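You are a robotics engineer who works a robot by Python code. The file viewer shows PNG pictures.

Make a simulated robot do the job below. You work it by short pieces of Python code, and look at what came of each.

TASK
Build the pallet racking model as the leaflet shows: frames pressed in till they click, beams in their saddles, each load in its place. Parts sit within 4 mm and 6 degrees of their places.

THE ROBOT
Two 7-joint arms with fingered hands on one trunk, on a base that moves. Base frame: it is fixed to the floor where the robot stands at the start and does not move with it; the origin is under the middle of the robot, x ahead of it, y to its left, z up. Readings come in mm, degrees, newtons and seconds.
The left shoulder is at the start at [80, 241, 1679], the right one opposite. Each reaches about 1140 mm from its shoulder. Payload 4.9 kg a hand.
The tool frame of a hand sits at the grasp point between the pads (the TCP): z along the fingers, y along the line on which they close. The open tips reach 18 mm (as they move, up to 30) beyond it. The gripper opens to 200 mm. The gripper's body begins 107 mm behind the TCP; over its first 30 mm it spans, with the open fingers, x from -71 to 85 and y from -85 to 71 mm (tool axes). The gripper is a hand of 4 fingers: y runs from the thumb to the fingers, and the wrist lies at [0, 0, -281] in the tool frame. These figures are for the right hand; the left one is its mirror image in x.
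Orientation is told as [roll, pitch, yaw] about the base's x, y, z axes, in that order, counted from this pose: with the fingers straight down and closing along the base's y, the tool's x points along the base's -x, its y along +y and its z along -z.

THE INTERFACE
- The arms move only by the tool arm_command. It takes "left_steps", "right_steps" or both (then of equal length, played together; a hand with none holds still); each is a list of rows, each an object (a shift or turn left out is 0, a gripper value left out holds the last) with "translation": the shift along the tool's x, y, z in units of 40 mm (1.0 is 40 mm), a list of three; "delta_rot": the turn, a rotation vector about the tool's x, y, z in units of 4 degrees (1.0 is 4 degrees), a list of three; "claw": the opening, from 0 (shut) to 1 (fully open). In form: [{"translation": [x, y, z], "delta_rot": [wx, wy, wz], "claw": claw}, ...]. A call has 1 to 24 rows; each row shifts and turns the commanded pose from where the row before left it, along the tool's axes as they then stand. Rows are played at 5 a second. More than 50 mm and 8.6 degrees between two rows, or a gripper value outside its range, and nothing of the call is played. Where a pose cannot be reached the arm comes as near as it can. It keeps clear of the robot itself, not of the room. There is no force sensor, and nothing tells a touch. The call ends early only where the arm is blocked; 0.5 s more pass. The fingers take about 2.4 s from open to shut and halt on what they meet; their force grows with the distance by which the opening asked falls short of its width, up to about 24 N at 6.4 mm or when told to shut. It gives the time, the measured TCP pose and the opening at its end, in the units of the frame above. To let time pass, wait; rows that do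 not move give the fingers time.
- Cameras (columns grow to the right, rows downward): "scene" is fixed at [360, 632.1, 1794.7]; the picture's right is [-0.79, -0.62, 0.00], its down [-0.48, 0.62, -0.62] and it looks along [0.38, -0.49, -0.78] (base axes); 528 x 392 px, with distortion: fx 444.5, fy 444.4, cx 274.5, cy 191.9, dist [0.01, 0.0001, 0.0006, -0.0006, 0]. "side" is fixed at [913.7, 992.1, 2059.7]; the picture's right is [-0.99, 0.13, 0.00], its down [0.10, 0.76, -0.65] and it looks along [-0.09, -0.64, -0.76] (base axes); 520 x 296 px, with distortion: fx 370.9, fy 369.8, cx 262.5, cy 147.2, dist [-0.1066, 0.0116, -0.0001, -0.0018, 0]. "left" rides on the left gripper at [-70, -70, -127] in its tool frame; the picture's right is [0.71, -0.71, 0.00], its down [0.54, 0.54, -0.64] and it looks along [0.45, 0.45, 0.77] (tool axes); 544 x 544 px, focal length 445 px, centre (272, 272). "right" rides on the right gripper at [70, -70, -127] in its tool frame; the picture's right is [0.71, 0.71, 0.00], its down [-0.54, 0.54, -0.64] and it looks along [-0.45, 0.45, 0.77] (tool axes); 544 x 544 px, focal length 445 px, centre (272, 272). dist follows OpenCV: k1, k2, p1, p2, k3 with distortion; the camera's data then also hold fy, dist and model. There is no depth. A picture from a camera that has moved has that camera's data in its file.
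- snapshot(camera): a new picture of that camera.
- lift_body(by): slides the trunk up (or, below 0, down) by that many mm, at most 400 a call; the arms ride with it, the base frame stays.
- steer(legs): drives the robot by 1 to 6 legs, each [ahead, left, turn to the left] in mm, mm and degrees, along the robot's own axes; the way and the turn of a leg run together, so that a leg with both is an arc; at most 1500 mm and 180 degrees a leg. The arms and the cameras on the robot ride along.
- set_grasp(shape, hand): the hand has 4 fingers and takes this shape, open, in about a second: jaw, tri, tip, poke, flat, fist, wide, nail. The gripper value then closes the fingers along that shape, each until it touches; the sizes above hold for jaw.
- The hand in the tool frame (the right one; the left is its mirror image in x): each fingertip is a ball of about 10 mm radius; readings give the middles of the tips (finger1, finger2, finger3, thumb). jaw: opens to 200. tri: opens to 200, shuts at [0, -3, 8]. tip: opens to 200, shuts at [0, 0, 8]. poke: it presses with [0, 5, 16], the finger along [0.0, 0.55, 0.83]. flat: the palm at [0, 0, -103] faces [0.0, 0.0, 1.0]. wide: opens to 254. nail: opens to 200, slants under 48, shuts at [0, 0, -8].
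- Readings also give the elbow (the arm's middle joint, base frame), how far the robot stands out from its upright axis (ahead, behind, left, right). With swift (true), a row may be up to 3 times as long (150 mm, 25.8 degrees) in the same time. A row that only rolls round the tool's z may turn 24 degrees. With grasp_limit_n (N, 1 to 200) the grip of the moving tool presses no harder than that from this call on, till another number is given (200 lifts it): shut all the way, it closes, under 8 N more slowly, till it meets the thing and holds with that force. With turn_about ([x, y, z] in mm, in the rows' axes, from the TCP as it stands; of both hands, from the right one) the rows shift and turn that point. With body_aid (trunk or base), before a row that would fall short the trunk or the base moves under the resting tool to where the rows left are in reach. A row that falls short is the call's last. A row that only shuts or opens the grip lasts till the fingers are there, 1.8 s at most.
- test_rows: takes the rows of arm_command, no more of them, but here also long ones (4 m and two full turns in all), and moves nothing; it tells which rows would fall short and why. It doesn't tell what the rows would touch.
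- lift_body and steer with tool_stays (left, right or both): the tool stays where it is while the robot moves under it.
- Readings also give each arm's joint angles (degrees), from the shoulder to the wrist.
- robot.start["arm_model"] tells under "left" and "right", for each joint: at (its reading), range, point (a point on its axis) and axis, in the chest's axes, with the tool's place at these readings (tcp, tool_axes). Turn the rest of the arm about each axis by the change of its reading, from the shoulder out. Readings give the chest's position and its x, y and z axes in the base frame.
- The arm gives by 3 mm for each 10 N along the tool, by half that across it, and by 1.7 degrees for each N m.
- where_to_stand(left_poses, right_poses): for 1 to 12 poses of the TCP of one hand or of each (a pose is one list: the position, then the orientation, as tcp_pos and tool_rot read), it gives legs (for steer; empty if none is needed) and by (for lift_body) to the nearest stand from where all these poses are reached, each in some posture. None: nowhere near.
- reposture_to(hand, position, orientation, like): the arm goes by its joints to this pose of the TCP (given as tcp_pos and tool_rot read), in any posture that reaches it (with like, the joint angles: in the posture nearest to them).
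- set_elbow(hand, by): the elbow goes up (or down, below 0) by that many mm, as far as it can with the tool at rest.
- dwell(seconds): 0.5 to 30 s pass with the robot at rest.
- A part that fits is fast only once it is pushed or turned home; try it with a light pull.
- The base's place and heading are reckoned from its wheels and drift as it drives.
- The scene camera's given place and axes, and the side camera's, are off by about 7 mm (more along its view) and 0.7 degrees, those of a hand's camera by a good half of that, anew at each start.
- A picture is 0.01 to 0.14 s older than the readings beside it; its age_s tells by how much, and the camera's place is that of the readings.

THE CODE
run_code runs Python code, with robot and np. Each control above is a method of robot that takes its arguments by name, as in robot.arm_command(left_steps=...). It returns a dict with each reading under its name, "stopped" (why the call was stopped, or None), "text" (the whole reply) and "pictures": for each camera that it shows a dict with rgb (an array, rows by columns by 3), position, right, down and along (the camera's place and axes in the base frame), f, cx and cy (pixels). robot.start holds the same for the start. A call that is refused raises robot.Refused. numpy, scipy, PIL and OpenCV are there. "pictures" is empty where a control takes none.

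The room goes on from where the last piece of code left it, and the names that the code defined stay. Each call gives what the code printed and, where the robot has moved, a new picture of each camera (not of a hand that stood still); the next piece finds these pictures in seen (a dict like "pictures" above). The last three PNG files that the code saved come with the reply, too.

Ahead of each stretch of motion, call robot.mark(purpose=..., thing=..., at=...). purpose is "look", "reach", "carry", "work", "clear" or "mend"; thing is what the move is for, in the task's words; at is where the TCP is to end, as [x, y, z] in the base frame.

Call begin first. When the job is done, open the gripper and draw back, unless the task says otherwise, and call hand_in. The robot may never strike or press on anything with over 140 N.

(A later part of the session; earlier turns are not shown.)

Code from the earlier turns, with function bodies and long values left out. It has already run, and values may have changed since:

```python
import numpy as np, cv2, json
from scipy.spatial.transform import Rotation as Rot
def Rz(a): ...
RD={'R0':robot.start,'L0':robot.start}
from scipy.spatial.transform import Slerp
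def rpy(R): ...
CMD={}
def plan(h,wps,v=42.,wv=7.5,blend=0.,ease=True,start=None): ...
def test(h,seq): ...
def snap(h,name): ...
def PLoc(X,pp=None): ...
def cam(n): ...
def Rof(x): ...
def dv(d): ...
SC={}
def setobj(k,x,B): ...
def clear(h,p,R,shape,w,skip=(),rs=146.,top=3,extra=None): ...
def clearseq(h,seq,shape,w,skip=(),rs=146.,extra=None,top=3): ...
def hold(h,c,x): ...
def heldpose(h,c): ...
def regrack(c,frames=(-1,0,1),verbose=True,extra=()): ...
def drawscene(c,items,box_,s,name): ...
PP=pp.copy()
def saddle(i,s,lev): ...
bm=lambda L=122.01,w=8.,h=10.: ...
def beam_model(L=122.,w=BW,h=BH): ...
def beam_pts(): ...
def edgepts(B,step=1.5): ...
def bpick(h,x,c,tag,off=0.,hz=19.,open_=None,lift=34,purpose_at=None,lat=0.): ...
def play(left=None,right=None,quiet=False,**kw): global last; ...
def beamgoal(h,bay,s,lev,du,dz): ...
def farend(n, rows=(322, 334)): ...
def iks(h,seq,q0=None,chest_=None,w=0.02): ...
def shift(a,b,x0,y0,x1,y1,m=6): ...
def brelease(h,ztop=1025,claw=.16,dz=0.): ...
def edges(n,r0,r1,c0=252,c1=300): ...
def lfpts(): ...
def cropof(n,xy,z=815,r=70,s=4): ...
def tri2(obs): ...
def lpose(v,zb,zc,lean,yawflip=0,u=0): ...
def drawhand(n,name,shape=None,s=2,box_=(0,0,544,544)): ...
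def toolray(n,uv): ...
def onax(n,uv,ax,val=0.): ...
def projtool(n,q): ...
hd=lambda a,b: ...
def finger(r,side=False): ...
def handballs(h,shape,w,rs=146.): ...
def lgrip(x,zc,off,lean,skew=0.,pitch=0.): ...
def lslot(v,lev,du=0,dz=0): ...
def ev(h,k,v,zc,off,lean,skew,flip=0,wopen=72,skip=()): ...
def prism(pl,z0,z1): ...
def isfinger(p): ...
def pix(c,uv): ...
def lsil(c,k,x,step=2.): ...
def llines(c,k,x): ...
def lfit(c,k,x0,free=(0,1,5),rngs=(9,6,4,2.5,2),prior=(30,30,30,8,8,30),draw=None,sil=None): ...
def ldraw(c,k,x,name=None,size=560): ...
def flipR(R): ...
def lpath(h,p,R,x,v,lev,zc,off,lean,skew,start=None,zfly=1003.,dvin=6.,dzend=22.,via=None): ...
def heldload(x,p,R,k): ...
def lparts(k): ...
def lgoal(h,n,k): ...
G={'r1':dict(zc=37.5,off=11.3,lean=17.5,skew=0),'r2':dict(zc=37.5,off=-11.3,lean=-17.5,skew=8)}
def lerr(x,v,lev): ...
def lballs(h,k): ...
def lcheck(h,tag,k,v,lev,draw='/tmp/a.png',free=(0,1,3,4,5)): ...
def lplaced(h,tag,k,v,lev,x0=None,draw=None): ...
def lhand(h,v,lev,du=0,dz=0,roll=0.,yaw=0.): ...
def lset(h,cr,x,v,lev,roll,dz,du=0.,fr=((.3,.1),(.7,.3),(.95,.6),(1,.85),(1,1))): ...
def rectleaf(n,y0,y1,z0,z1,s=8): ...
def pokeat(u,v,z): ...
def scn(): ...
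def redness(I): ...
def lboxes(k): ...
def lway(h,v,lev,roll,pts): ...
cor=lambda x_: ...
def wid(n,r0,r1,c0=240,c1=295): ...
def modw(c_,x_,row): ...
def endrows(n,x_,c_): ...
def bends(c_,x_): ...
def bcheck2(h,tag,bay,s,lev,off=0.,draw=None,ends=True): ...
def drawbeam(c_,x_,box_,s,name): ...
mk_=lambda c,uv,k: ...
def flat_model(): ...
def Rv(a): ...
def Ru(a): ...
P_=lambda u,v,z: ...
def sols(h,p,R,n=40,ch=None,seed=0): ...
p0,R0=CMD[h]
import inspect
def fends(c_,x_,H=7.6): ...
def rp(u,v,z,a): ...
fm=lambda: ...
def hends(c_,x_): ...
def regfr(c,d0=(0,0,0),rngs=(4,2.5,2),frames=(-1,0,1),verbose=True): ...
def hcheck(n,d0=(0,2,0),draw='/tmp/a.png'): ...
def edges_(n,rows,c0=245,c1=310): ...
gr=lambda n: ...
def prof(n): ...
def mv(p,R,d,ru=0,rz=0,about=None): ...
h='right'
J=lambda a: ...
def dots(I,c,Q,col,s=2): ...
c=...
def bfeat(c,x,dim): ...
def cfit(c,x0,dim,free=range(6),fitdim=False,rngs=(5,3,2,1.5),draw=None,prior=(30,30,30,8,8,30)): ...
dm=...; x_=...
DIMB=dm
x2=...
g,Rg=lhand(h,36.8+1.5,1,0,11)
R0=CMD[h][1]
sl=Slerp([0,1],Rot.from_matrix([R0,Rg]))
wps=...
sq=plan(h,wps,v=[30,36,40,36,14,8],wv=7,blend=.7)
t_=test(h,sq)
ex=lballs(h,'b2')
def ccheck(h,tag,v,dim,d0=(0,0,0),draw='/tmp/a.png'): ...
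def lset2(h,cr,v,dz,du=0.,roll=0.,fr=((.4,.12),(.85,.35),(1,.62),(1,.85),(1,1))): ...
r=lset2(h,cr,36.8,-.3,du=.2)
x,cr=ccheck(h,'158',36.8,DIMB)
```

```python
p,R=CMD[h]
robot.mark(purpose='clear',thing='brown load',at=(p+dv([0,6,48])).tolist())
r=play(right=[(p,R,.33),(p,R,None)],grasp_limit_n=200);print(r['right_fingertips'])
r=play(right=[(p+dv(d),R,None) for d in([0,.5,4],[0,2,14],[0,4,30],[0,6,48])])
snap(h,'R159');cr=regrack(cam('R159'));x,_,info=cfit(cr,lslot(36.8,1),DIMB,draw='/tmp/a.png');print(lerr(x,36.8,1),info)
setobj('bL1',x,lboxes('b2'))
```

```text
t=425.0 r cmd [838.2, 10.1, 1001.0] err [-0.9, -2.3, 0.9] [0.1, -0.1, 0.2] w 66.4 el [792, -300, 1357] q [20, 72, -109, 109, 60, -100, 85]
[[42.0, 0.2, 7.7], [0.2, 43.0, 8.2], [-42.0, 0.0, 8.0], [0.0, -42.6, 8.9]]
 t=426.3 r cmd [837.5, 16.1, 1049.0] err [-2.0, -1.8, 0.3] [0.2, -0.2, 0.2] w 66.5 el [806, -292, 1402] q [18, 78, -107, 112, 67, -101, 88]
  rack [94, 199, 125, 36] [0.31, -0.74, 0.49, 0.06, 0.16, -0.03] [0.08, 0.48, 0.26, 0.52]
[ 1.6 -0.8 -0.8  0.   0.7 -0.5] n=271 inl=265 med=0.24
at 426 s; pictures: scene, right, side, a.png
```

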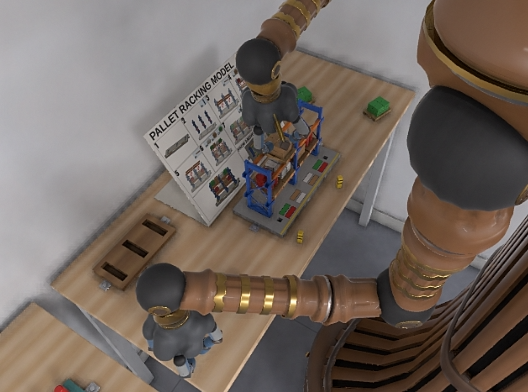

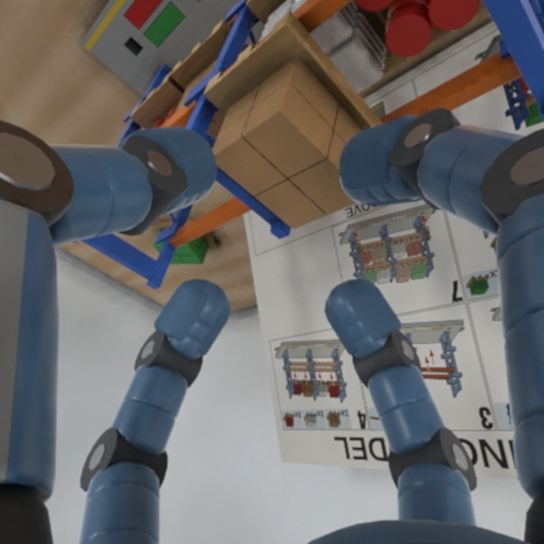

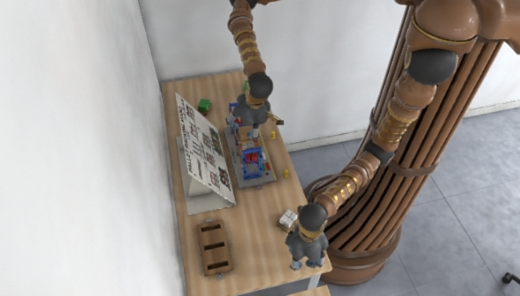

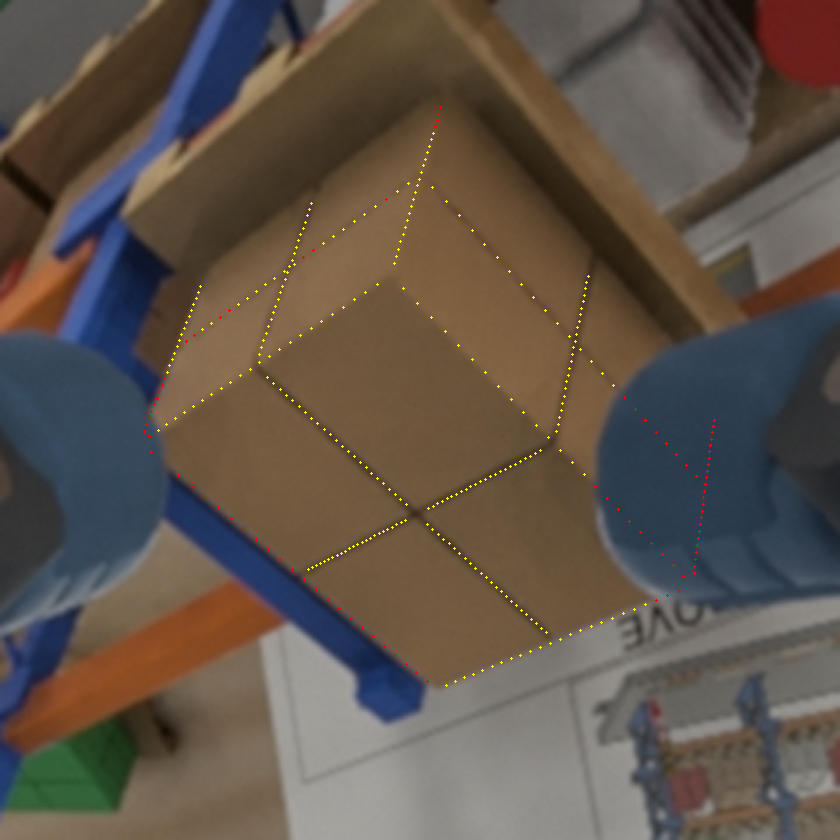

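```python
xk=SC['g2'][0]
for lean in(13,17,21):
    Gk=dict(zc=33.5,off=1.5,lean=lean)
    p,R=lgrip(xk,**Gk);p2,R2=lgrip(lslot(-94.9,1),**Gk);print(lean,clear(h,p,R,'jaw',70,top=3),clear(h,p2,R2,'jaw',66,top=3))
G['g2']=dict(zc=33.5,off=1.5,lean=18)
p,R=lgrip(xk,**G['g2']);R0=CMD[h][1];sl=Slerp([0,1],Rot.from_matrix([R0,R]));pre=p-R[:,2]*36;print(PLoc(p).round(1),rpy(R))
wps=[(P_(15,-150,232),sl(.45).as_matrix(),.355),(P_(85,-290,165),sl(.9).as_matrix()),(pre-R[:,2]*30,R),(pre,R)]
sq=plan(h,wps,v=[42,42,36,16],blend=.8);print(len(sq),clearseq(h,sq,'jaw',72,top=5));t_=test(h,sq+[(p,R,None)]);print(t_[:120])
cl=clearseq(h,sq,'jaw',72,top=1)[0][0]
if t_.startswith('every') and cl>12:
    robot.mark(purpose='reach',thing='green load',at=p.tolist())
    r=play(right=sq);snap('right','R160')
    x,info=lfit('R160','g2',xk,draw='/tmp/a.png');print(x.round(1),info,r['right_fingertips'])
```

```text
13 [(6.9, 'g2', 'f[0, 1]2'), (15.4, 'table', 'f[1, 0]2'), (64.2, 'leaflet', 'f[0, 1]0')] [(2.9, 'frame-1', 'f[-1, 0]2'), (15.6, 'frame0', 'f[1, 0]1'), (23.6, 'bL1', 'f[1, 0]1')]
17 [(6.9, 'g2', 'f[0, -1]2'), (12.3, 'table', 'f[1, 0]2'), (62.4, 'leaflet', 'f[0, 1]0')] [(5.7, 'frame-1', 'f[-1, 0]2'), (11.5, 'frame0', 'f[1, 0]1'), (17.4, 'bL1', 'f[1, 0]0')]
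21 [(6.9, 'g2', 'f[0, 1]2'), (9.3, 'table', 'f[1, 0]2'), (60.7, 'leaflet', 'f[0, 1]0')] [(7.0, 'frame0', 'f[1, 0]1'), (8.5, 'frame-1', 'f[-1, 0]2'), (11.2, 'bL1', 'f[1, 0]0')]
[ 127.  -327.7   28.7] [-4.77083202e-15 -1.80000000e+01 -2.04192592e+01]
14 [(11.4, 'frame-1', 'f[1, 0]2', 5), (15.6, 'bL1', 'f[1, 0]2', 1), (24.3, 'frame0', 'f[1, 0]2', 2), (24.5, 'g2', 'f[0, 1]2', 13), (42.6, 'frame1', 'f[1, 0]1', 0)]
every row is in reach
right fingertips at the last pose, as now bent (base frame): [[972.0, -331.0, 822.0], [1025.0, -30
at 426 s; pictures: scene, side
```

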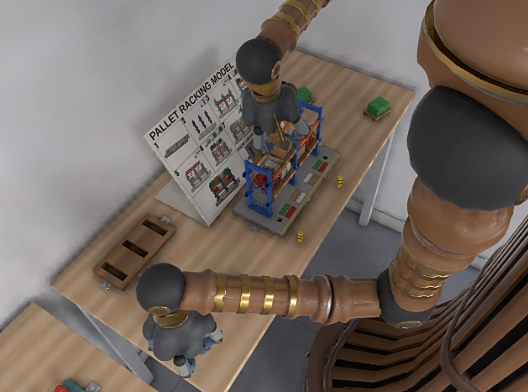

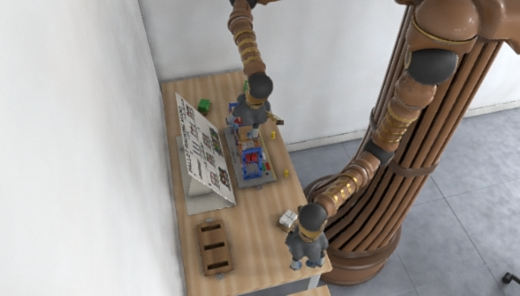

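```python
wps=[(P_(18,-175,246),sl(.5).as_matrix(),.355),(P_(85,-295,170),sl(.9).as_matrix()),(pre-R[:,2]*30,R),(pre,R)]
sq=plan(h,wps,v=[42,42,36,16],blend=.8);print(len(sq),clearseq(h,sq,'jaw',72,top=5));t_=test(h,sq+[(p,R,None)]);print(t_[:120])
cl=clearseq(h,sq,'jaw',72,top=1)[0][0]
if t_.startswith('every') and cl>12:
    robot.mark(purpose='reach',thing='green load',at=p.tolist())
    r=play(right=sq);snap('right','R160')
    x,info=lfit('R160','g2',xk,draw='/tmp/a.png');print(x.round(1),info,r['right_fingertips'])
```

```text
15 [(18.4, 'bL1', 'f[1, 0]2', 1), (24.5, 'g2', 'f[0, 1]2', 14), (29.7, 'frame-1', 'f[1, 0]2', 6), (29.8, 'frame0', 'f[1, 0]2', 2), (42.9, 'frame1', 'f[1, 0]1', 0)]
every row is in reach
right fingertips at the last pose, as now bent (base frame): [[972.0, -331.0, 822.0], [1025.0, -30
 t=430.2 r cmd [996.9, -339.8, 876.9] err [-0.4, -1.4, -1.8] [-0.2, -0.2, 0.2] w 71.1 el [657, -527, 1395] q [54, 78, -127, 93, 51, -50, -8]
[1011.4 -346.6  799.7    0.     0.    70. ] n=[115, 112] inl=178 med=0.41 [[45.6, 0.1, 8.0], [-0.2, 44.6, 7.6], [-45.5, 0.4, 8.5], [-0.4, -46.0, 8.4]]
at 430 s; pictures: scene, right, side, a.png
```

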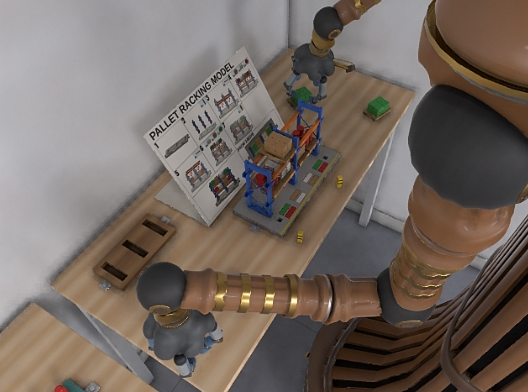

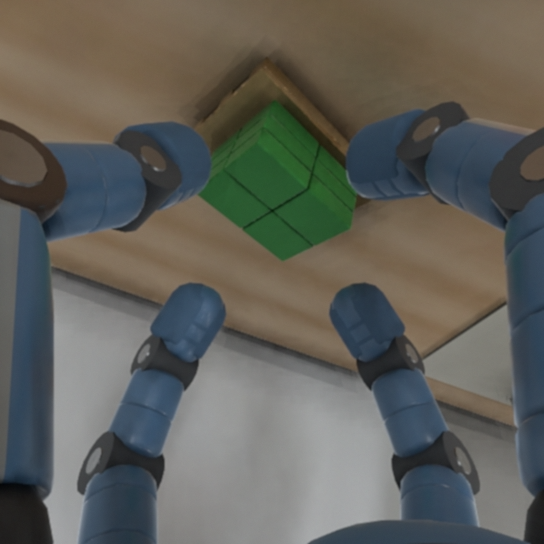

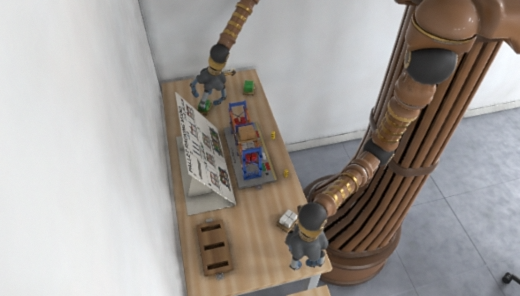

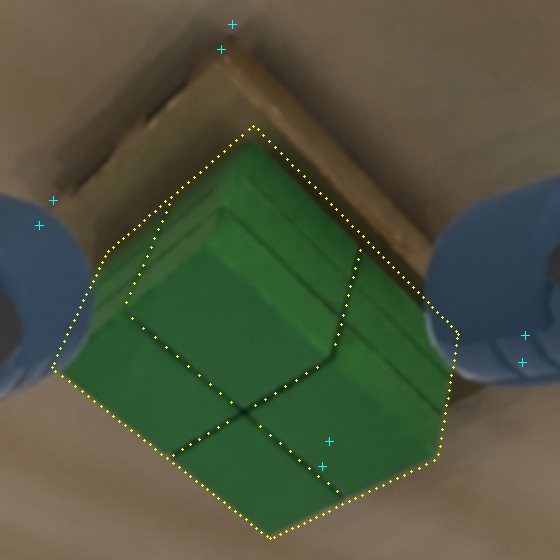

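```python
x_,dm,info=cfit(cam('R160'),x,(28.3,21.9,40.3,24.5),free=(0,1,5),fitdim=True,draw='/tmp/b.png');print(x_.round(2).tolist(),dm.round(2),info)
setobj('g2',x_,lboxes('g2'))
p,R=lgoal(h,'R160','g2');p0,R0=CMD[h]
sq=[(p0+(p-p0)*f_,R,c_) for f_,c_ in((.15,.34),(.45,None),(.75,None),(.93,None),(1,None),(1,None))]
print(clearseq(h,sq,'jaw',69,top=2))
r=play(right=sq);snap('right','R161');c=cam('R161')
x,dm2,info=cfit(c,x_,dm,free=(0,1,5),fitdim=True,draw='/tmp/a.png');print(x.round(2).tolist(),dm2.round(2),info)
print('pinch centre in load',(Rof(x).T@(c['tp']+c['tR']@[0,0,8]-x[:3])).round(1))
```

```text
Traceback (most recent call last):
  File "code287", line 1, in <module>
    x_,dm,info=cfit(cam('R160'),x,(28.3,21.9,40.3,24.5),free=(0,1,5),fitdim=True,draw='/tmp/b.png');print(x_.round(2).tolist(),dm.round(2),info)
               ~~~~^^^^^^^^^^^^^^^^^^^^^^^^^^^^^^^^^^^^^^^^^^^^^^^^^^^^^^^^^^^^^^^^^^^^^^^^^^^^^^^^
  File "code280", line 31, in cfit
    s=least_squares(f,np.r_[x[free],dim] if fitdim else x[free],loss='cauchy');x[free]=s.x[:len(free)]
  File "code280", line 30, in f
    return np.r_[((proj(c,z[:3]+Qq@Rof(z).T)-E)*N).sum(1)[good]/.4,((z-xp)/np.array(prior))[free]]
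                   ~~~~~~~~~~~~~~~~~~~~~~~~~^~
ValueError: operands could not be broadcast together with shapes (192,2) (360,2)
at 430 s; pictures: none, as the robot has not moved
```

```python
src=inspect.getsource(bfeat).replace("abs(o[0])>A+15,abs(o[1])>B+15","abs(o[0])>43,abs(o[1])>37");exec(src)
x_,dm,info=cfit(cam('R160'),x,(28.3,21.9,40.3,24.5),free=(0,1,5),fitdim=True,draw='/tmp/b.png');print(x_.round(2).tolist(),dm.round(2),info)
```

```text
[1012.21, -346.37, 799.7, 0.0, 0.0, 69.92] [27.82 21.07 39.57 19.33] n=284 inl=269 med=0.22
at 430 s; pictures: b.png
```

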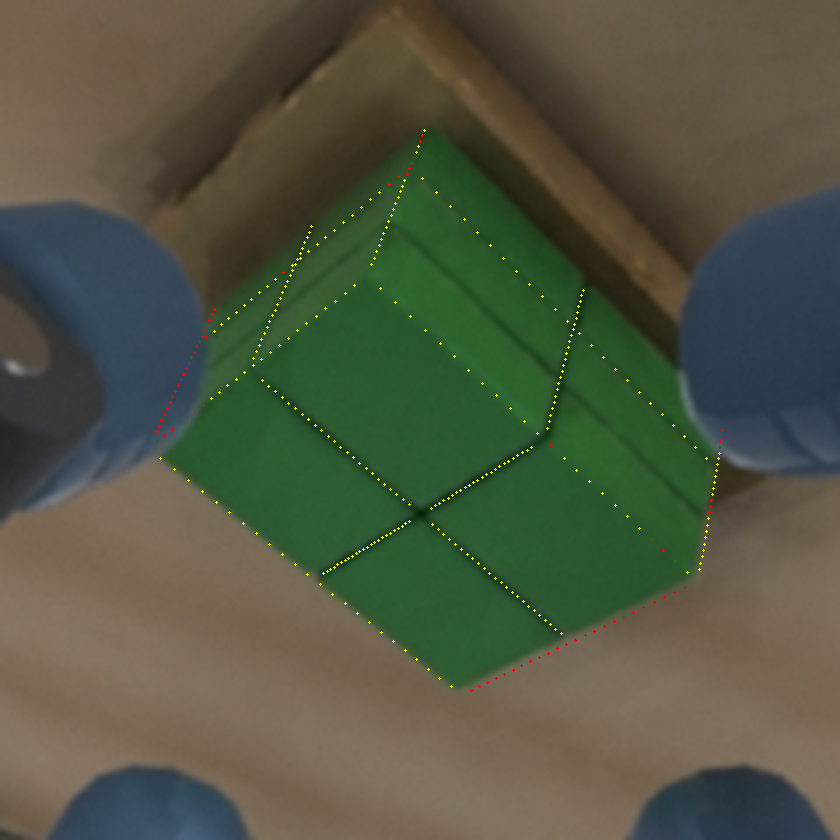

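```python
x_,dm,info=cfit(cam('R160'),x,(27.6,21.2,40,29.6),free=(0,1,5),fitdim=True);print(x_.round(2).tolist(),dm.round(2),info)
setobj('g2',x_,lboxes('g2'))
p,R=lgoal(h,'R160','g2');p0,R0=CMD[h]
sq=[(p0+(p-p0)*f_,R,c_) for f_,c_ in((.15,.34),(.45,None),(.75,None),(.93,None),(1,None),(1,None))]
print(clearseq(h,sq,'jaw',69,top=2))
r=play(right=sq);snap('right','R161');c=cam('R161')
x,dm2,info=cfit(c,x_,dm,free=(0,1,5),fitdim=True,draw='/tmp/a.png');print(x.round(2).tolist(),dm2.round(2),info)
print('pinch centre in load',(Rof(x).T@(c['tp']+c['tR']@[0,0,8]-x[:3])).round(1))
```

```text
[1014.12, -346.01, 799.7, 0.0, 0.0, 69.91] [28.19 21.36 37.76 27.23] n=284 inl=268 med=0.21
[(4.8, 'g2', 'f[0, -1]2', 4), (12.1, 'table', 'f[1, 0]2', 4)]
 t=431.5 r cmd [1009.5, -342.6, 843.1] err [0.9, -1.3, -0.3] [-0.2, -0.0, -0.2] w 68.4 el [666, -512, 1371] q [52, 75, -127, 86, 51, -47, -11]
[1016.76, -344.49, 799.7, 0.0, 0.0, 69.84] [28.5  21.68 36.15 25.22] n=336 inl=290 med=0.22
pinch centre in load [-1.   3.6 36. ]
at 432 s; pictures: scene, right, side, a.png
```

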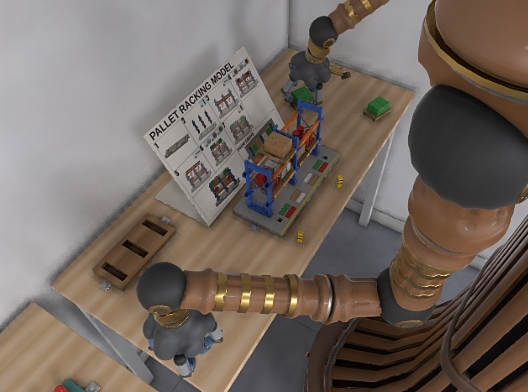

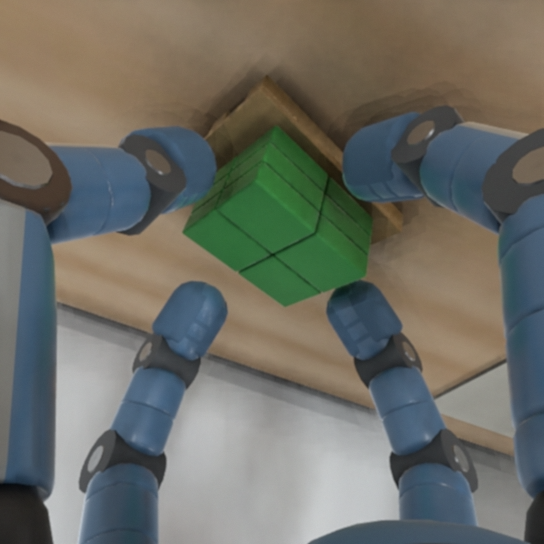

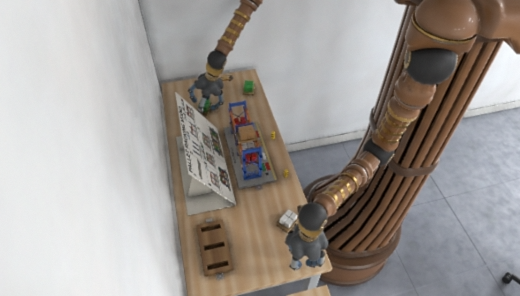

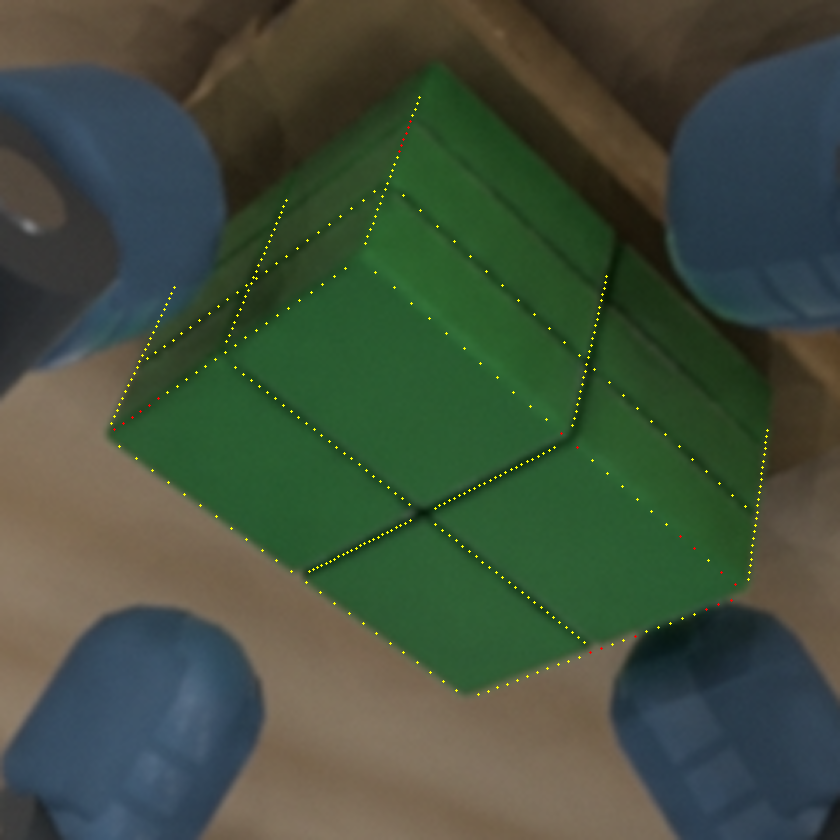

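```python
def cfitH(c,x0,dim,H):
    # fit plan size and seam with the height held
    x,dm,info=cfit(c,x0,dim,free=(0,1,5),fitdim=True);o=c['position'];k=(o[2]-x[2]-H)/(o[2]-x[2]-dm[2])
    x=x.copy();x[:2]=o[:2]+(x[:2]-o[:2])*k;return x,np.array([dm[0]*k,dm[1]*k,H,H-(dm[2]-dm[3])*k]),info
for H in(39.3,40.3,41.3):
    for n in('R160','R161'):
        xx,dd,info=cfitH(cam(n),x_,dm,H);print(H,n,xx.round(2).tolist(),dd.round(2),info)
xx,DIMG,_=cfitH(c,x_,dm,40.3)
x,_,info=cfit(c,xx,DIMG,free=(0,1,5));print(x.round(2).tolist(),info)
print('pinch centre in load',(Rof(x).T@(c['tp']+c['tR']@[0,0,8]-x[:3])).round(1))
ldraw(c,'g2',x,'/tmp/a.png',800)
```

```text
39.3 R160 [1012.5, -346.32, 799.7, 0.0, 0.0, 69.93] [27.86 21.11 39.3  28.9 ] n=283 inl=265 med=0.22
39.3 R161 [1012.8, -345.41, 799.7, 0.0, 0.0, 69.84] [27.63 21.02 39.3  28.7 ] n=336 inl=290 med=0.22
40.3 R160 [1011.44, -346.52, 799.7, 0.0, 0.0, 69.93] [27.65 20.95 40.3  29.97] n=283 inl=265 med=0.22
40.3 R161 [1011.54, -345.7, 799.7, 0.0, 0.0, 69.84] [27.35 20.81 40.3  29.81] n=336 inl=290 med=0.22
41.3 R160 [1010.39, -346.72, 799.7, 0.0, 0.0, 69.93] [27.44 20.79 41.3  31.05] n=283 inl=265 med=0.22
41.3 R161 [1010.29, -346.0, 799.7, 0.0, 0.0, 69.84] [27.08 20.6  41.3  30.91] n=336 inl=290 med=0.22
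[1011.54, -345.7, 799.7, 0.0, 0.0, 69.94] n=322 inl=274 med=0.24
pinch centre in load [ 1.9 -0.9 36. ]
at 432 s; pictures: a.png
```

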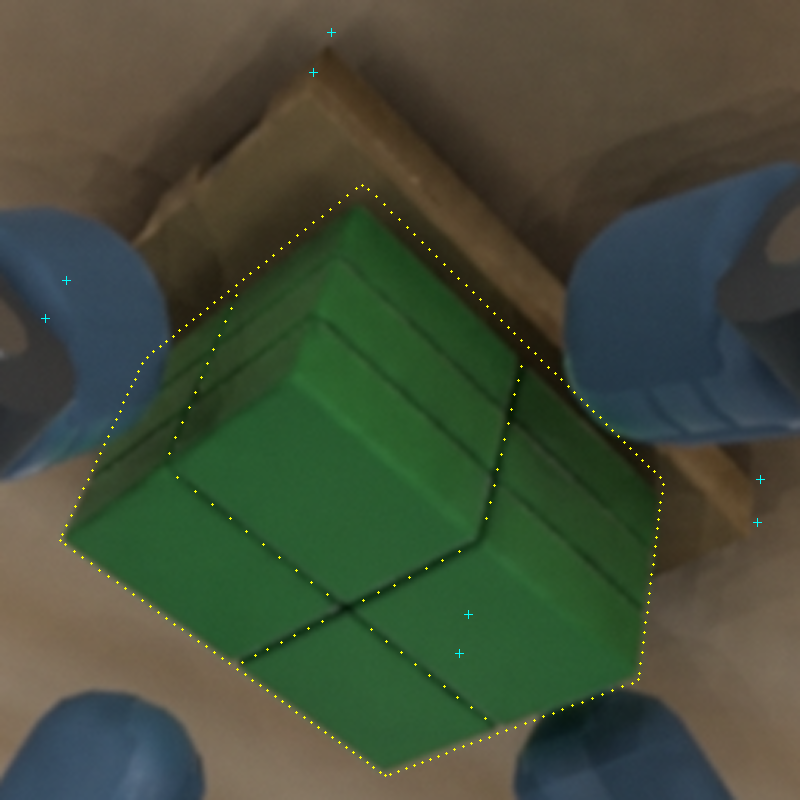

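```python
p,R=CMD[h];xk=x.copy();p=p+Rof(x)@[-1.9,2.4,-.6]
r=play(right=[(p,R,None),(p,R,.236),(p,R,None),(p,R,None)],grasp_limit_n=4.5);print(r['right_grip_width'],r['right_fingertips'])
snap('right','R162');c=cam('R162');x,_,info=cfit(c,xk,DIMG);print(x.round(1),info);hold(h,c,x)
if 48<r['right_grip_width']<58:
    robot.mark(purpose='carry',thing='green load',at=lhand(h,-94.9,1)[0].tolist())
    r=play(right=[(p+dv(d),R,None) for d in([0,0,3],[0,0,10],[-2,0,22],[-6,0,38])]);print(r['right_grip_width'],r['right_fingertips'])
    snap('right','R163');c=cam('R163');xa=heldpose(h,c);x,_,info=cfit(c,xa,DIMG,draw='/tmp/a.png');print(xa.round(1).tolist(),x.round(1).tolist(),info);hold(h,c,x)
    SC.pop('g2',None)
    g,Rg=lhand(h,-94.9+1.5,1,0,11);R0=CMD[h][1];sl=Slerp([0,1],Rot.from_matrix([R0,Rg]));print(PLoc(g).round(1),rpy(Rg))
    wps=[(P_(90,-290,170),sl(.3).as_matrix()),(P_(35,-205,246),sl(.7).as_matrix()),(g+dv([0,-6,50]),Rg),(g+dv([0,2,36]),Rg),(g+dv([0,1.5,18]),Rg),(g,Rg)]
    sq=plan(h,wps,v=[34,36,32,14,14,8],wv=7,blend=.7);ex=lballs(h,'g2');print(len(sq),clearseq(h,sq,'jaw',50,extra=ex,top=6));t_=test(h,sq);print(t_[:120])
    print([clear(h,p_,R_,'jaw',50,extra=ex,top=1)[0][0] for p_,R_,_ in sq])
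```

```text
t=433.0 r cmd [1006.6, -343.6, 842.5] err [0.0, -0.7, 0.6] [-0.2, -0.2, -0.1] w 52.4 el [664, -511, 1371] q [53, 75, -128, 87, 51, -48, -10]
52.4 [[30.1, 0.0, 6.0], [1.0, 36.3, 8.1], [-32.4, -0.3, 5.8], [0.5, -35.4, 8.3]]
[ 1.0105e+03 -3.4530e+02  8.0000e+02  1.1000e+00  1.0000e-01  7.0200e+01] n=233 inl=202 med=0.23
 t=434.3 r cmd [1000.6, -344.3, 880.5] err [-1.5, -2.2, -0.2] [-0.2, -0.2, -0.1] w 52.1 el [660, -523, 1396] q [54, 79, -127, 93, 52, -49, -9]
52.1 [[30.1, 0.0, 6.0], [-0.1, 36.7, 8.6], [-32.4, -0.3, 5.8], [0.5, -35.4, 8.3]]
[1003.6, -347.2, 837.7, 1.0, 0.1, 70.2] [1002.6, -346.7, 837.7, 3.0, -0.3, 69.8] n=228 inl=198 med=0.24
[-1.000e-01 -8.850e+01  1.974e+02] [ -0.3864166  -21.33145756 -83.25073585]
17 [(7.3, 'frame-1', 'held', 16), (11.1, 'beamRR1', 'held', 16), (11.2, 'beamRF1', 'held', 16), (19.3, 'frame0', 'f[1, 0]1', 16), (22.2, 'bL1', 'f[1, 0]0', 16), (43.4, 'table', 'held', 0)]
every row is in reach
right fingertips at the last pose, as now bent (base frame): [[849.0, -96.0, 995.0], [889.0, -121.
[50.8, 69.9, 75.1, 80.9, 60.1, 49.9, 46.5, 42.0, 25.2, 24.4, 24.3, 19.4, 11.5, 8.8, 8.3, 7.6, 7.3]
at 434 s; pictures: scene, right, side, a.png
```

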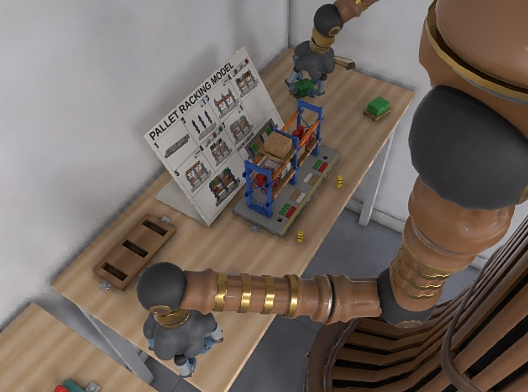

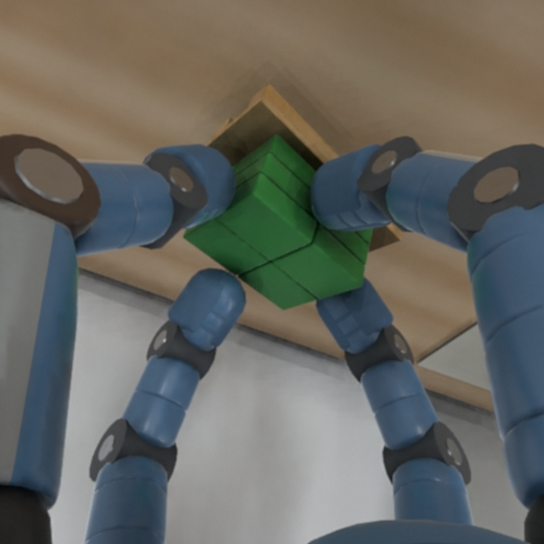

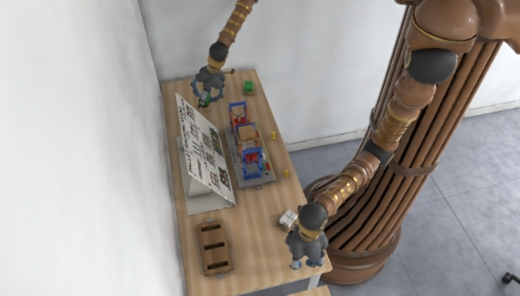

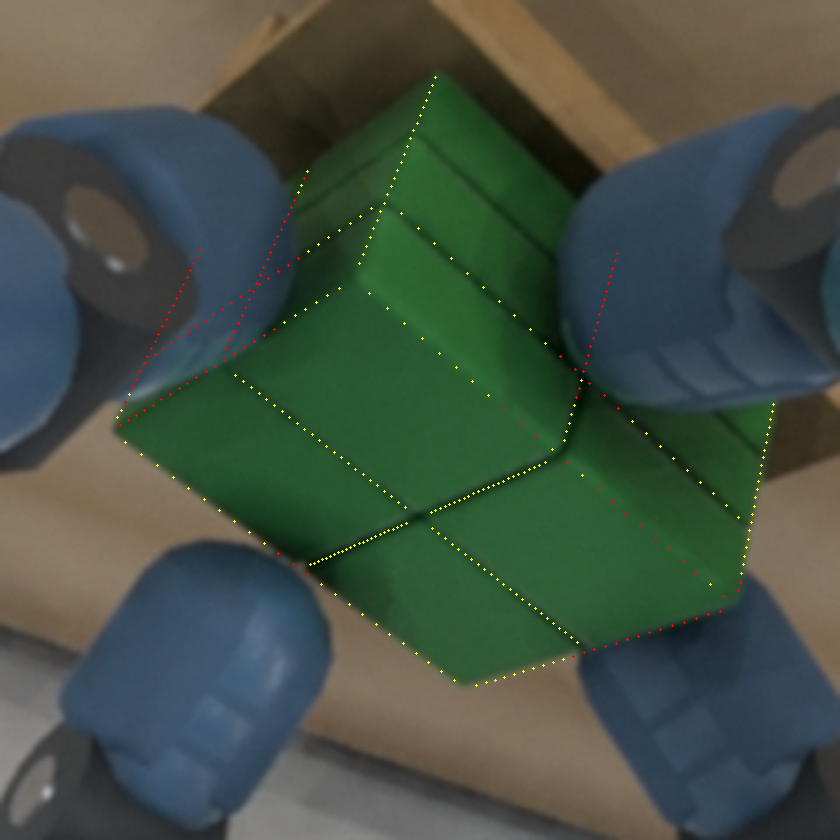

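```python
r=play(right=sq);print(r['right_fingertips'])
x,cr=ccheck(h,'164',-94.9,DIMG)
g,Rg=lhand(h,-94.9,1,0,0);print(clear(h,g,Rg,'jaw',64,top=3))
```

```text
t=438.9 r cmd [853.4, -120.8, 1011.4] err [-1.5, -0.4, 0.2] [0.1, -0.3, 0.2] w 52.1 el [752, -410, 1386] q [35, 76, -112, 114, 63, -97, 77]
[[30.1, 0.0, 6.0], [-1.6, 37.3, 8.5], [-30.0, 0.2, 5.1], [-0.7, -34.2, 7.4]]
  plate not seen
  plate not seen
  plate not seen
  rack [34, 42] [0.4, -0.23, -0.46, -0.13, -0.06, 0.01] [0.19, 0.25]
  frames [31, 43] [0.5, -0.41, -0.77] [-0.1, -0.02, 0.0, -0.05] [0.1, 0.24]
R164 fit [-0.2, 2.3, 10.6, 2.8, -0.3, -0.8] n=221 inl=200 med=0.24 | by hold [-0.1, 0.5, 10.4, -0.1, -0.4, 0.2] | frames only [-0.2, 2.2, 10.2, 2.8, -0.3, -0.8]
[(3.8, 'frame0', 'f[1, 0]1'), (7.3, 'bL1', 'f[1, 0]0'), (10.1, 'frame-1', 'f[-1, 0]2')]
at 439 s; pictures: scene, right, side, a.png
```

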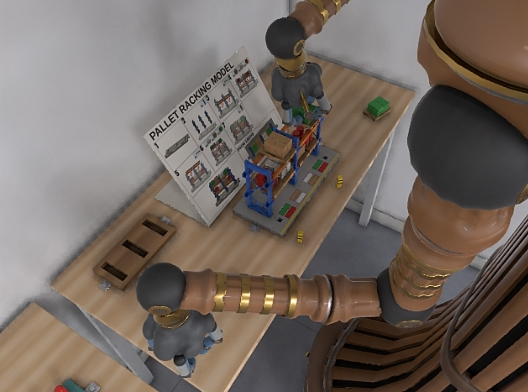

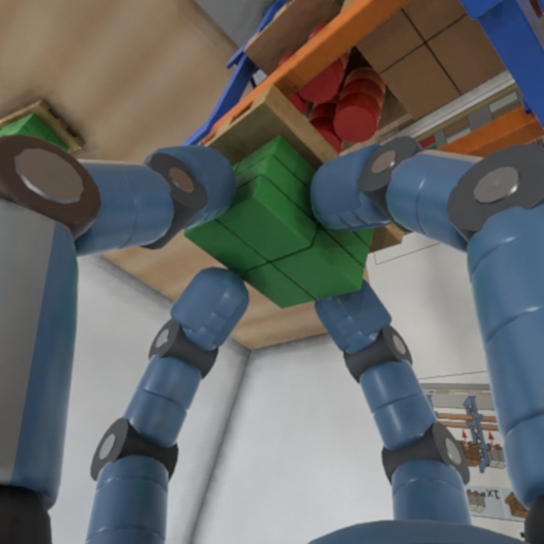

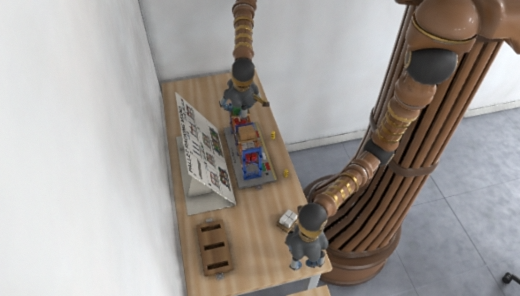

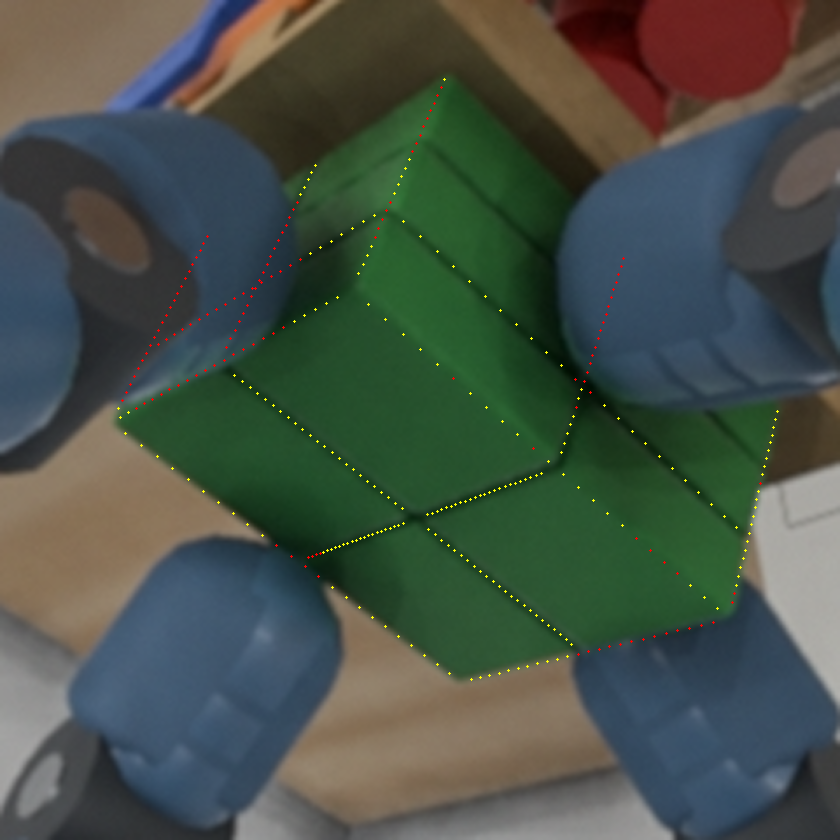

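```python
r=lset2(h,cr,-94.9,.3,du=.3,roll=1.0);x,cr=ccheck(h,'165',-94.9,DIMG);print(r['right_fingertips'],clear(h,cr['tp'],cr['tR'],'jaw',64,top=3))
```

```text
t=440.2 r cmd [854.2, -121.6, 1001.0] err [-1.5, -1.0, -0.8] [0.1, -0.1, 0.2] w 52.1 el [761, -400, 1381] q [34, 76, -113, 112, 62, -98, 76]
  plate not seen
  plate not seen
  plate not seen
  rack [82, 37] [-0.59, -0.1, 0.83, 0.02, -0.23, 0.05] [0.09, 0.28]
  frames [81, 37] [-0.43, -0.02, 1.01] [0.09, -0.1, -0.0, -0.56] [0.11, 0.24]
R165 fit [-0.3, -0.5, 1.3, 0.2, 0.2, 0.6] n=190 inl=168 med=0.16 | by hold [-0.2, -0.3, 1.4, 1.1, 0.0, 0.1] | frames only [-0.5, -0.4, 1.2, 0.3, 0.3, 0.5]
[[30.1, 0.0, 6.0], [0.0, 37.2, 8.8], [-30.0, 0.2, 5.1], [-0.7, -34.2, 7.4]] [(6.7, 'frame0', 'f[1, 0]1'), (10.3, 'bL1', 'f[1, 0]0'), (10.8, 'frame-1', 'f[-1, 0]2')]
at 440 s; pictures: scene, right, side, a.png
```

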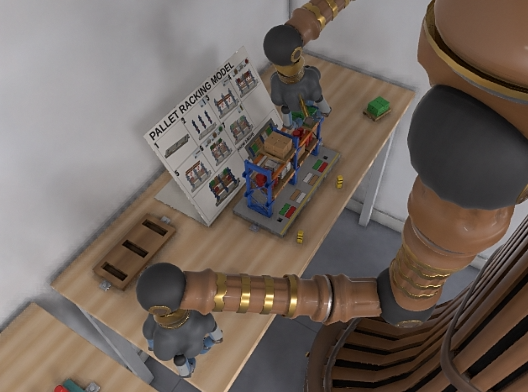

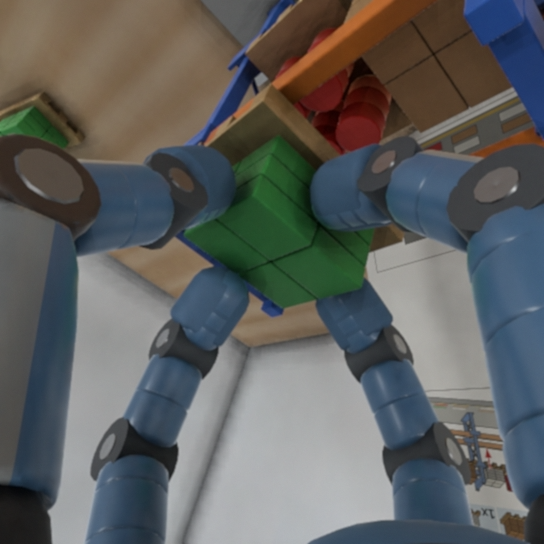

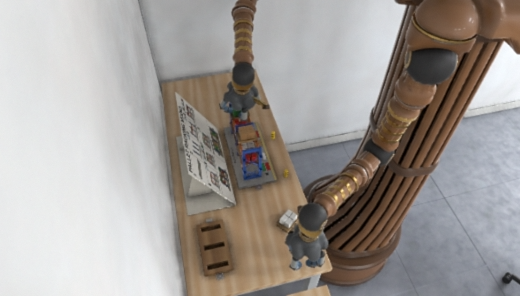

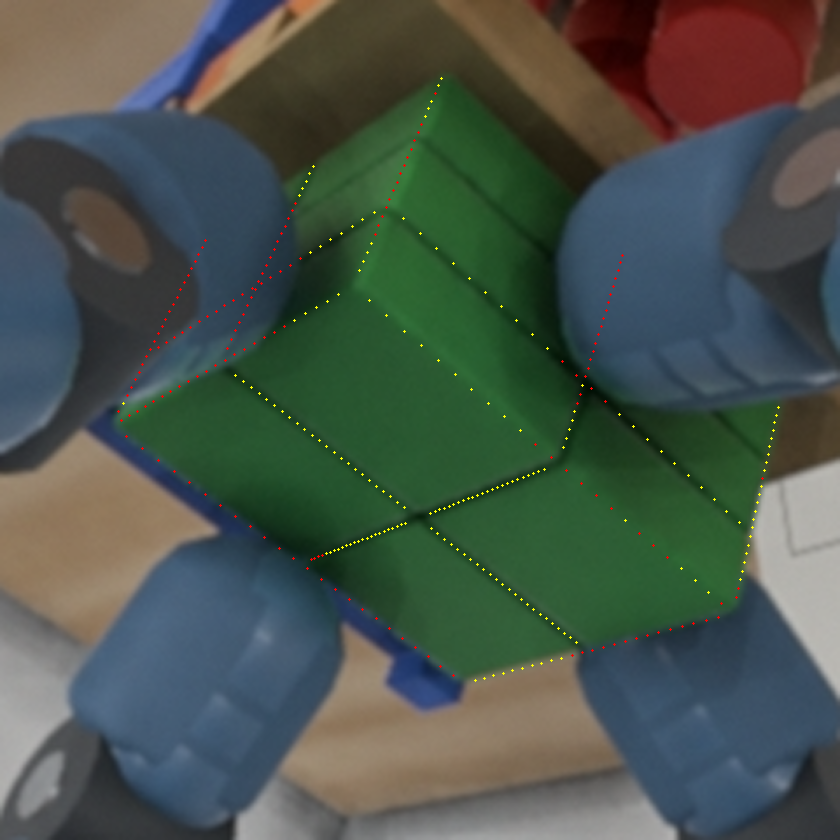

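```python
p,R=CMD[h];p=p+[0,0,-.3]
robot.mark(purpose='clear',thing='green load',at=(p+dv([0,6,45])).tolist())
r=play(right=[(p,R,.32),(p,R,None)],grasp_limit_n=200);print(r['right_fingertips'])
r=play(right=[(p+dv(d),R,None) for d in([0,.5,4],[0,2,14],[0,4,30],[0,6,45])])
snap(h,'R166');cr=regrack(cam('R166'));x,_,info=cfit(cr,lslot(-94.9,1),DIMG,draw='/tmp/a.png');print(lerr(x,-94.9,1),info)
setobj('gR1',x,lboxes('g2'))
for n in('L94','L97','L107','L111','L123','L128','R89','R93','R102'): print(n,RD[n]['chest position'],RD[n][('left' if n[0]=='L' else 'right')+'_joint angles'],RD[n][('left' if n[0]=='L' else 'right')+'_elbow'])
```

```text
t=441.8 r cmd [854.2, -121.6, 1000.7] err [-1.5, -0.9, -0.3] [0.2, -0.2, 0.3] w 64.0 el [761, -400, 1381] q [34, 76, -113, 112, 62, -98, 76]
[[41.1, -0.2, 8.2], [-0.4, 40.5, 8.5], [-41.3, 0.0, 8.1], [0.6, -42.0, 7.5]]
 t=443.0 r cmd [853.5, -115.7, 1045.7] err [-2.1, -0.7, -0.3] [0.2, -0.2, 0.3] w 64.0 el [760, -402, 1407] q [34, 78, -110, 115, 66, -100, 77]
  plate not seen
  plate not seen
  plate not seen
  rack [130, 34] [-2.42, -0.16, -0.22, -0.05, -0.14, -0.18] [0.05, 0.33]
[-2.3 -2.1  0.4 -1.1  0.3 -0. ] n=263 inl=238 med=0.24
L94 [307.6, 46.8, 1607.9] [-0.2, 12.5, -39.2, 88.6, 21.8, -81.7, 47.0] [508.1, 263.6, 1181.1]
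L97 [307.7, 46.9, 1607.5] [1.1, 15.0, -39.1, 103.8, 24.3, -96.7, 52.7] [530.6, 270.4, 1187.8]
L107 [306.0, 47.1, 1607.9] [14.2, 5.8, -36.8, 107.7, 20.7, -103.0, 31.4] [463.1, 288.6, 1166.2]
L111 [306.4, 46.8, 1607.9] [8.5, 9.8, -37.4, 110.5, 12.9, -112.0, 46.4] [495.7, 281.4, 1170.9]
L123 [304.6, 46.9, 1608.3] [81.3, -19.8, -100.4, 102.4, -20.2, -105.0, 67.0] [399.0, 128.5, 1189.8]
L128 [306.0, 47.1, 1608.3] [85.8, -20.9, -103.2, 107.1, -21.7, -110.4, 62.5] [408.0, 121.9, 1192.9]
R89 [304.4, 50.0, 1607.2] [48.1, 40.1, -102.8, 96.5, 52.7, -74.6, 37.5] [595.7, -370.9, 1261.7]
R93 [305.2, 48.7, 1609.6] [58.2, 58.6, -102.7, 52.6, 75.9, -75.9, -69.7] [611.5, -490.6, 1368.2]
R102 [306.0, 48.5, 1609.4] [67.0, 47.1, -102.4, 109.9, 60.4, -81.6, 38.8] [541.7, -469.5, 1295.2]
at 443 s; pictures: scene, right, side, a.png
```

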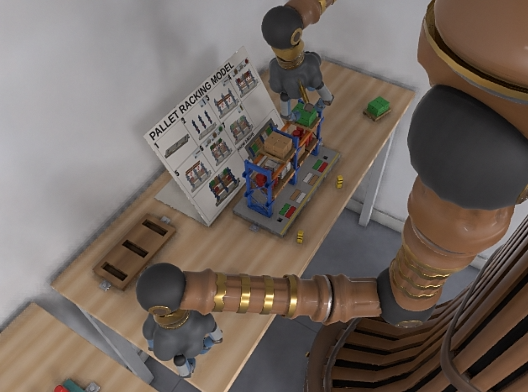

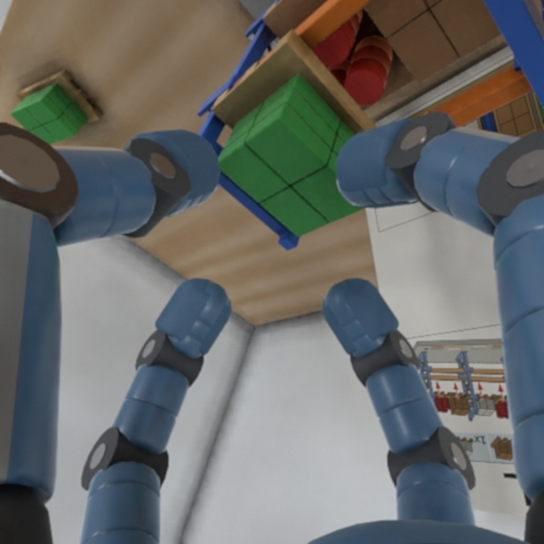

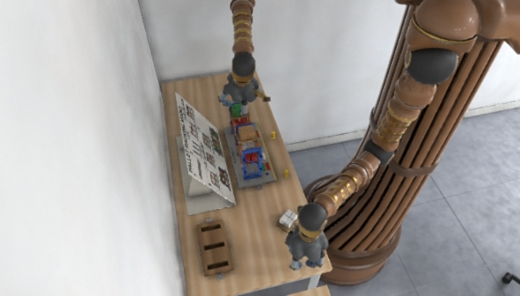

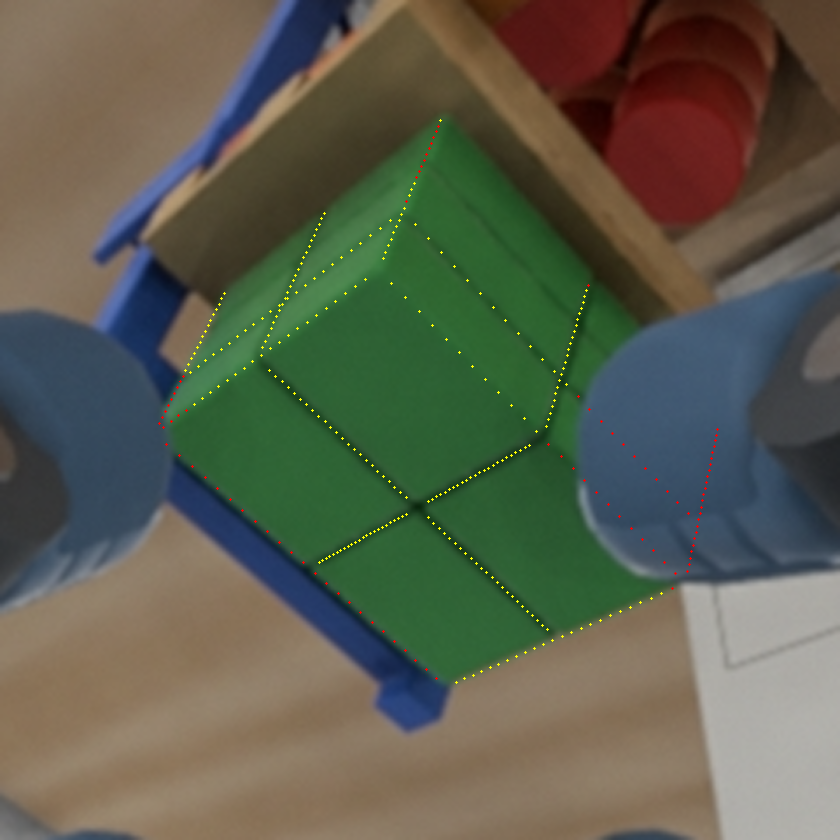

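```python
c=cam('R166')
for nm,cc in(('raw',c),('rack',cr),('frames',regfr(c,(0,0,0))),('frames2',regfr(c,(-1,0,1)))):
    x,_,info=cfit(cc,lslot(-94.9,1,0,.4),DIMG,free=(0,1,5));print(nm,lerr(x,-94.9,1),info)
cc=regfr(c,(0,0,0));x,_,info=cfit(cc,lslot(-94.9,1,0,.4),DIMG,free=(0,1,5))
drawscene(cc,[SC['frame0'],SC['frame-1'],SC['beamRF1'],SC['beamRR1'],(x,lboxes('g2')[:1])],(170,0,544,280),3.5,'/tmp/a.png')
```

```text
frames [109, 38] [-0.35, 0.16, -0.58] [-0.09, -0.13, -0.08, -0.53] [0.05, 0.18]
  frames [108, 38] [-0.38, 0.16, -0.59] [-0.09, -0.13, -0.08, -0.53] [0.05, 0.18]
raw [ 0.3 -0.9  0.4  0.   0.   0.3] n=268 inl=240 med=0.25
rack [-2.1 -1.3  0.4  0.   0.   0.1] n=269 inl=237 med=0.26
frames [-0.  -0.9  0.4  0.   0.   0.2] n=266 inl=239 med=0.25
frames2 [-0.  -0.9  0.4  0.   0.   0.2] n=265 inl=240 med=0.25
  frames [109, 38] [-0.35, 0.16, -0.58] [-0.09, -0.13, -0.08, -0.53] [0.05, 0.18]
at 443 s; pictures: a.png
```

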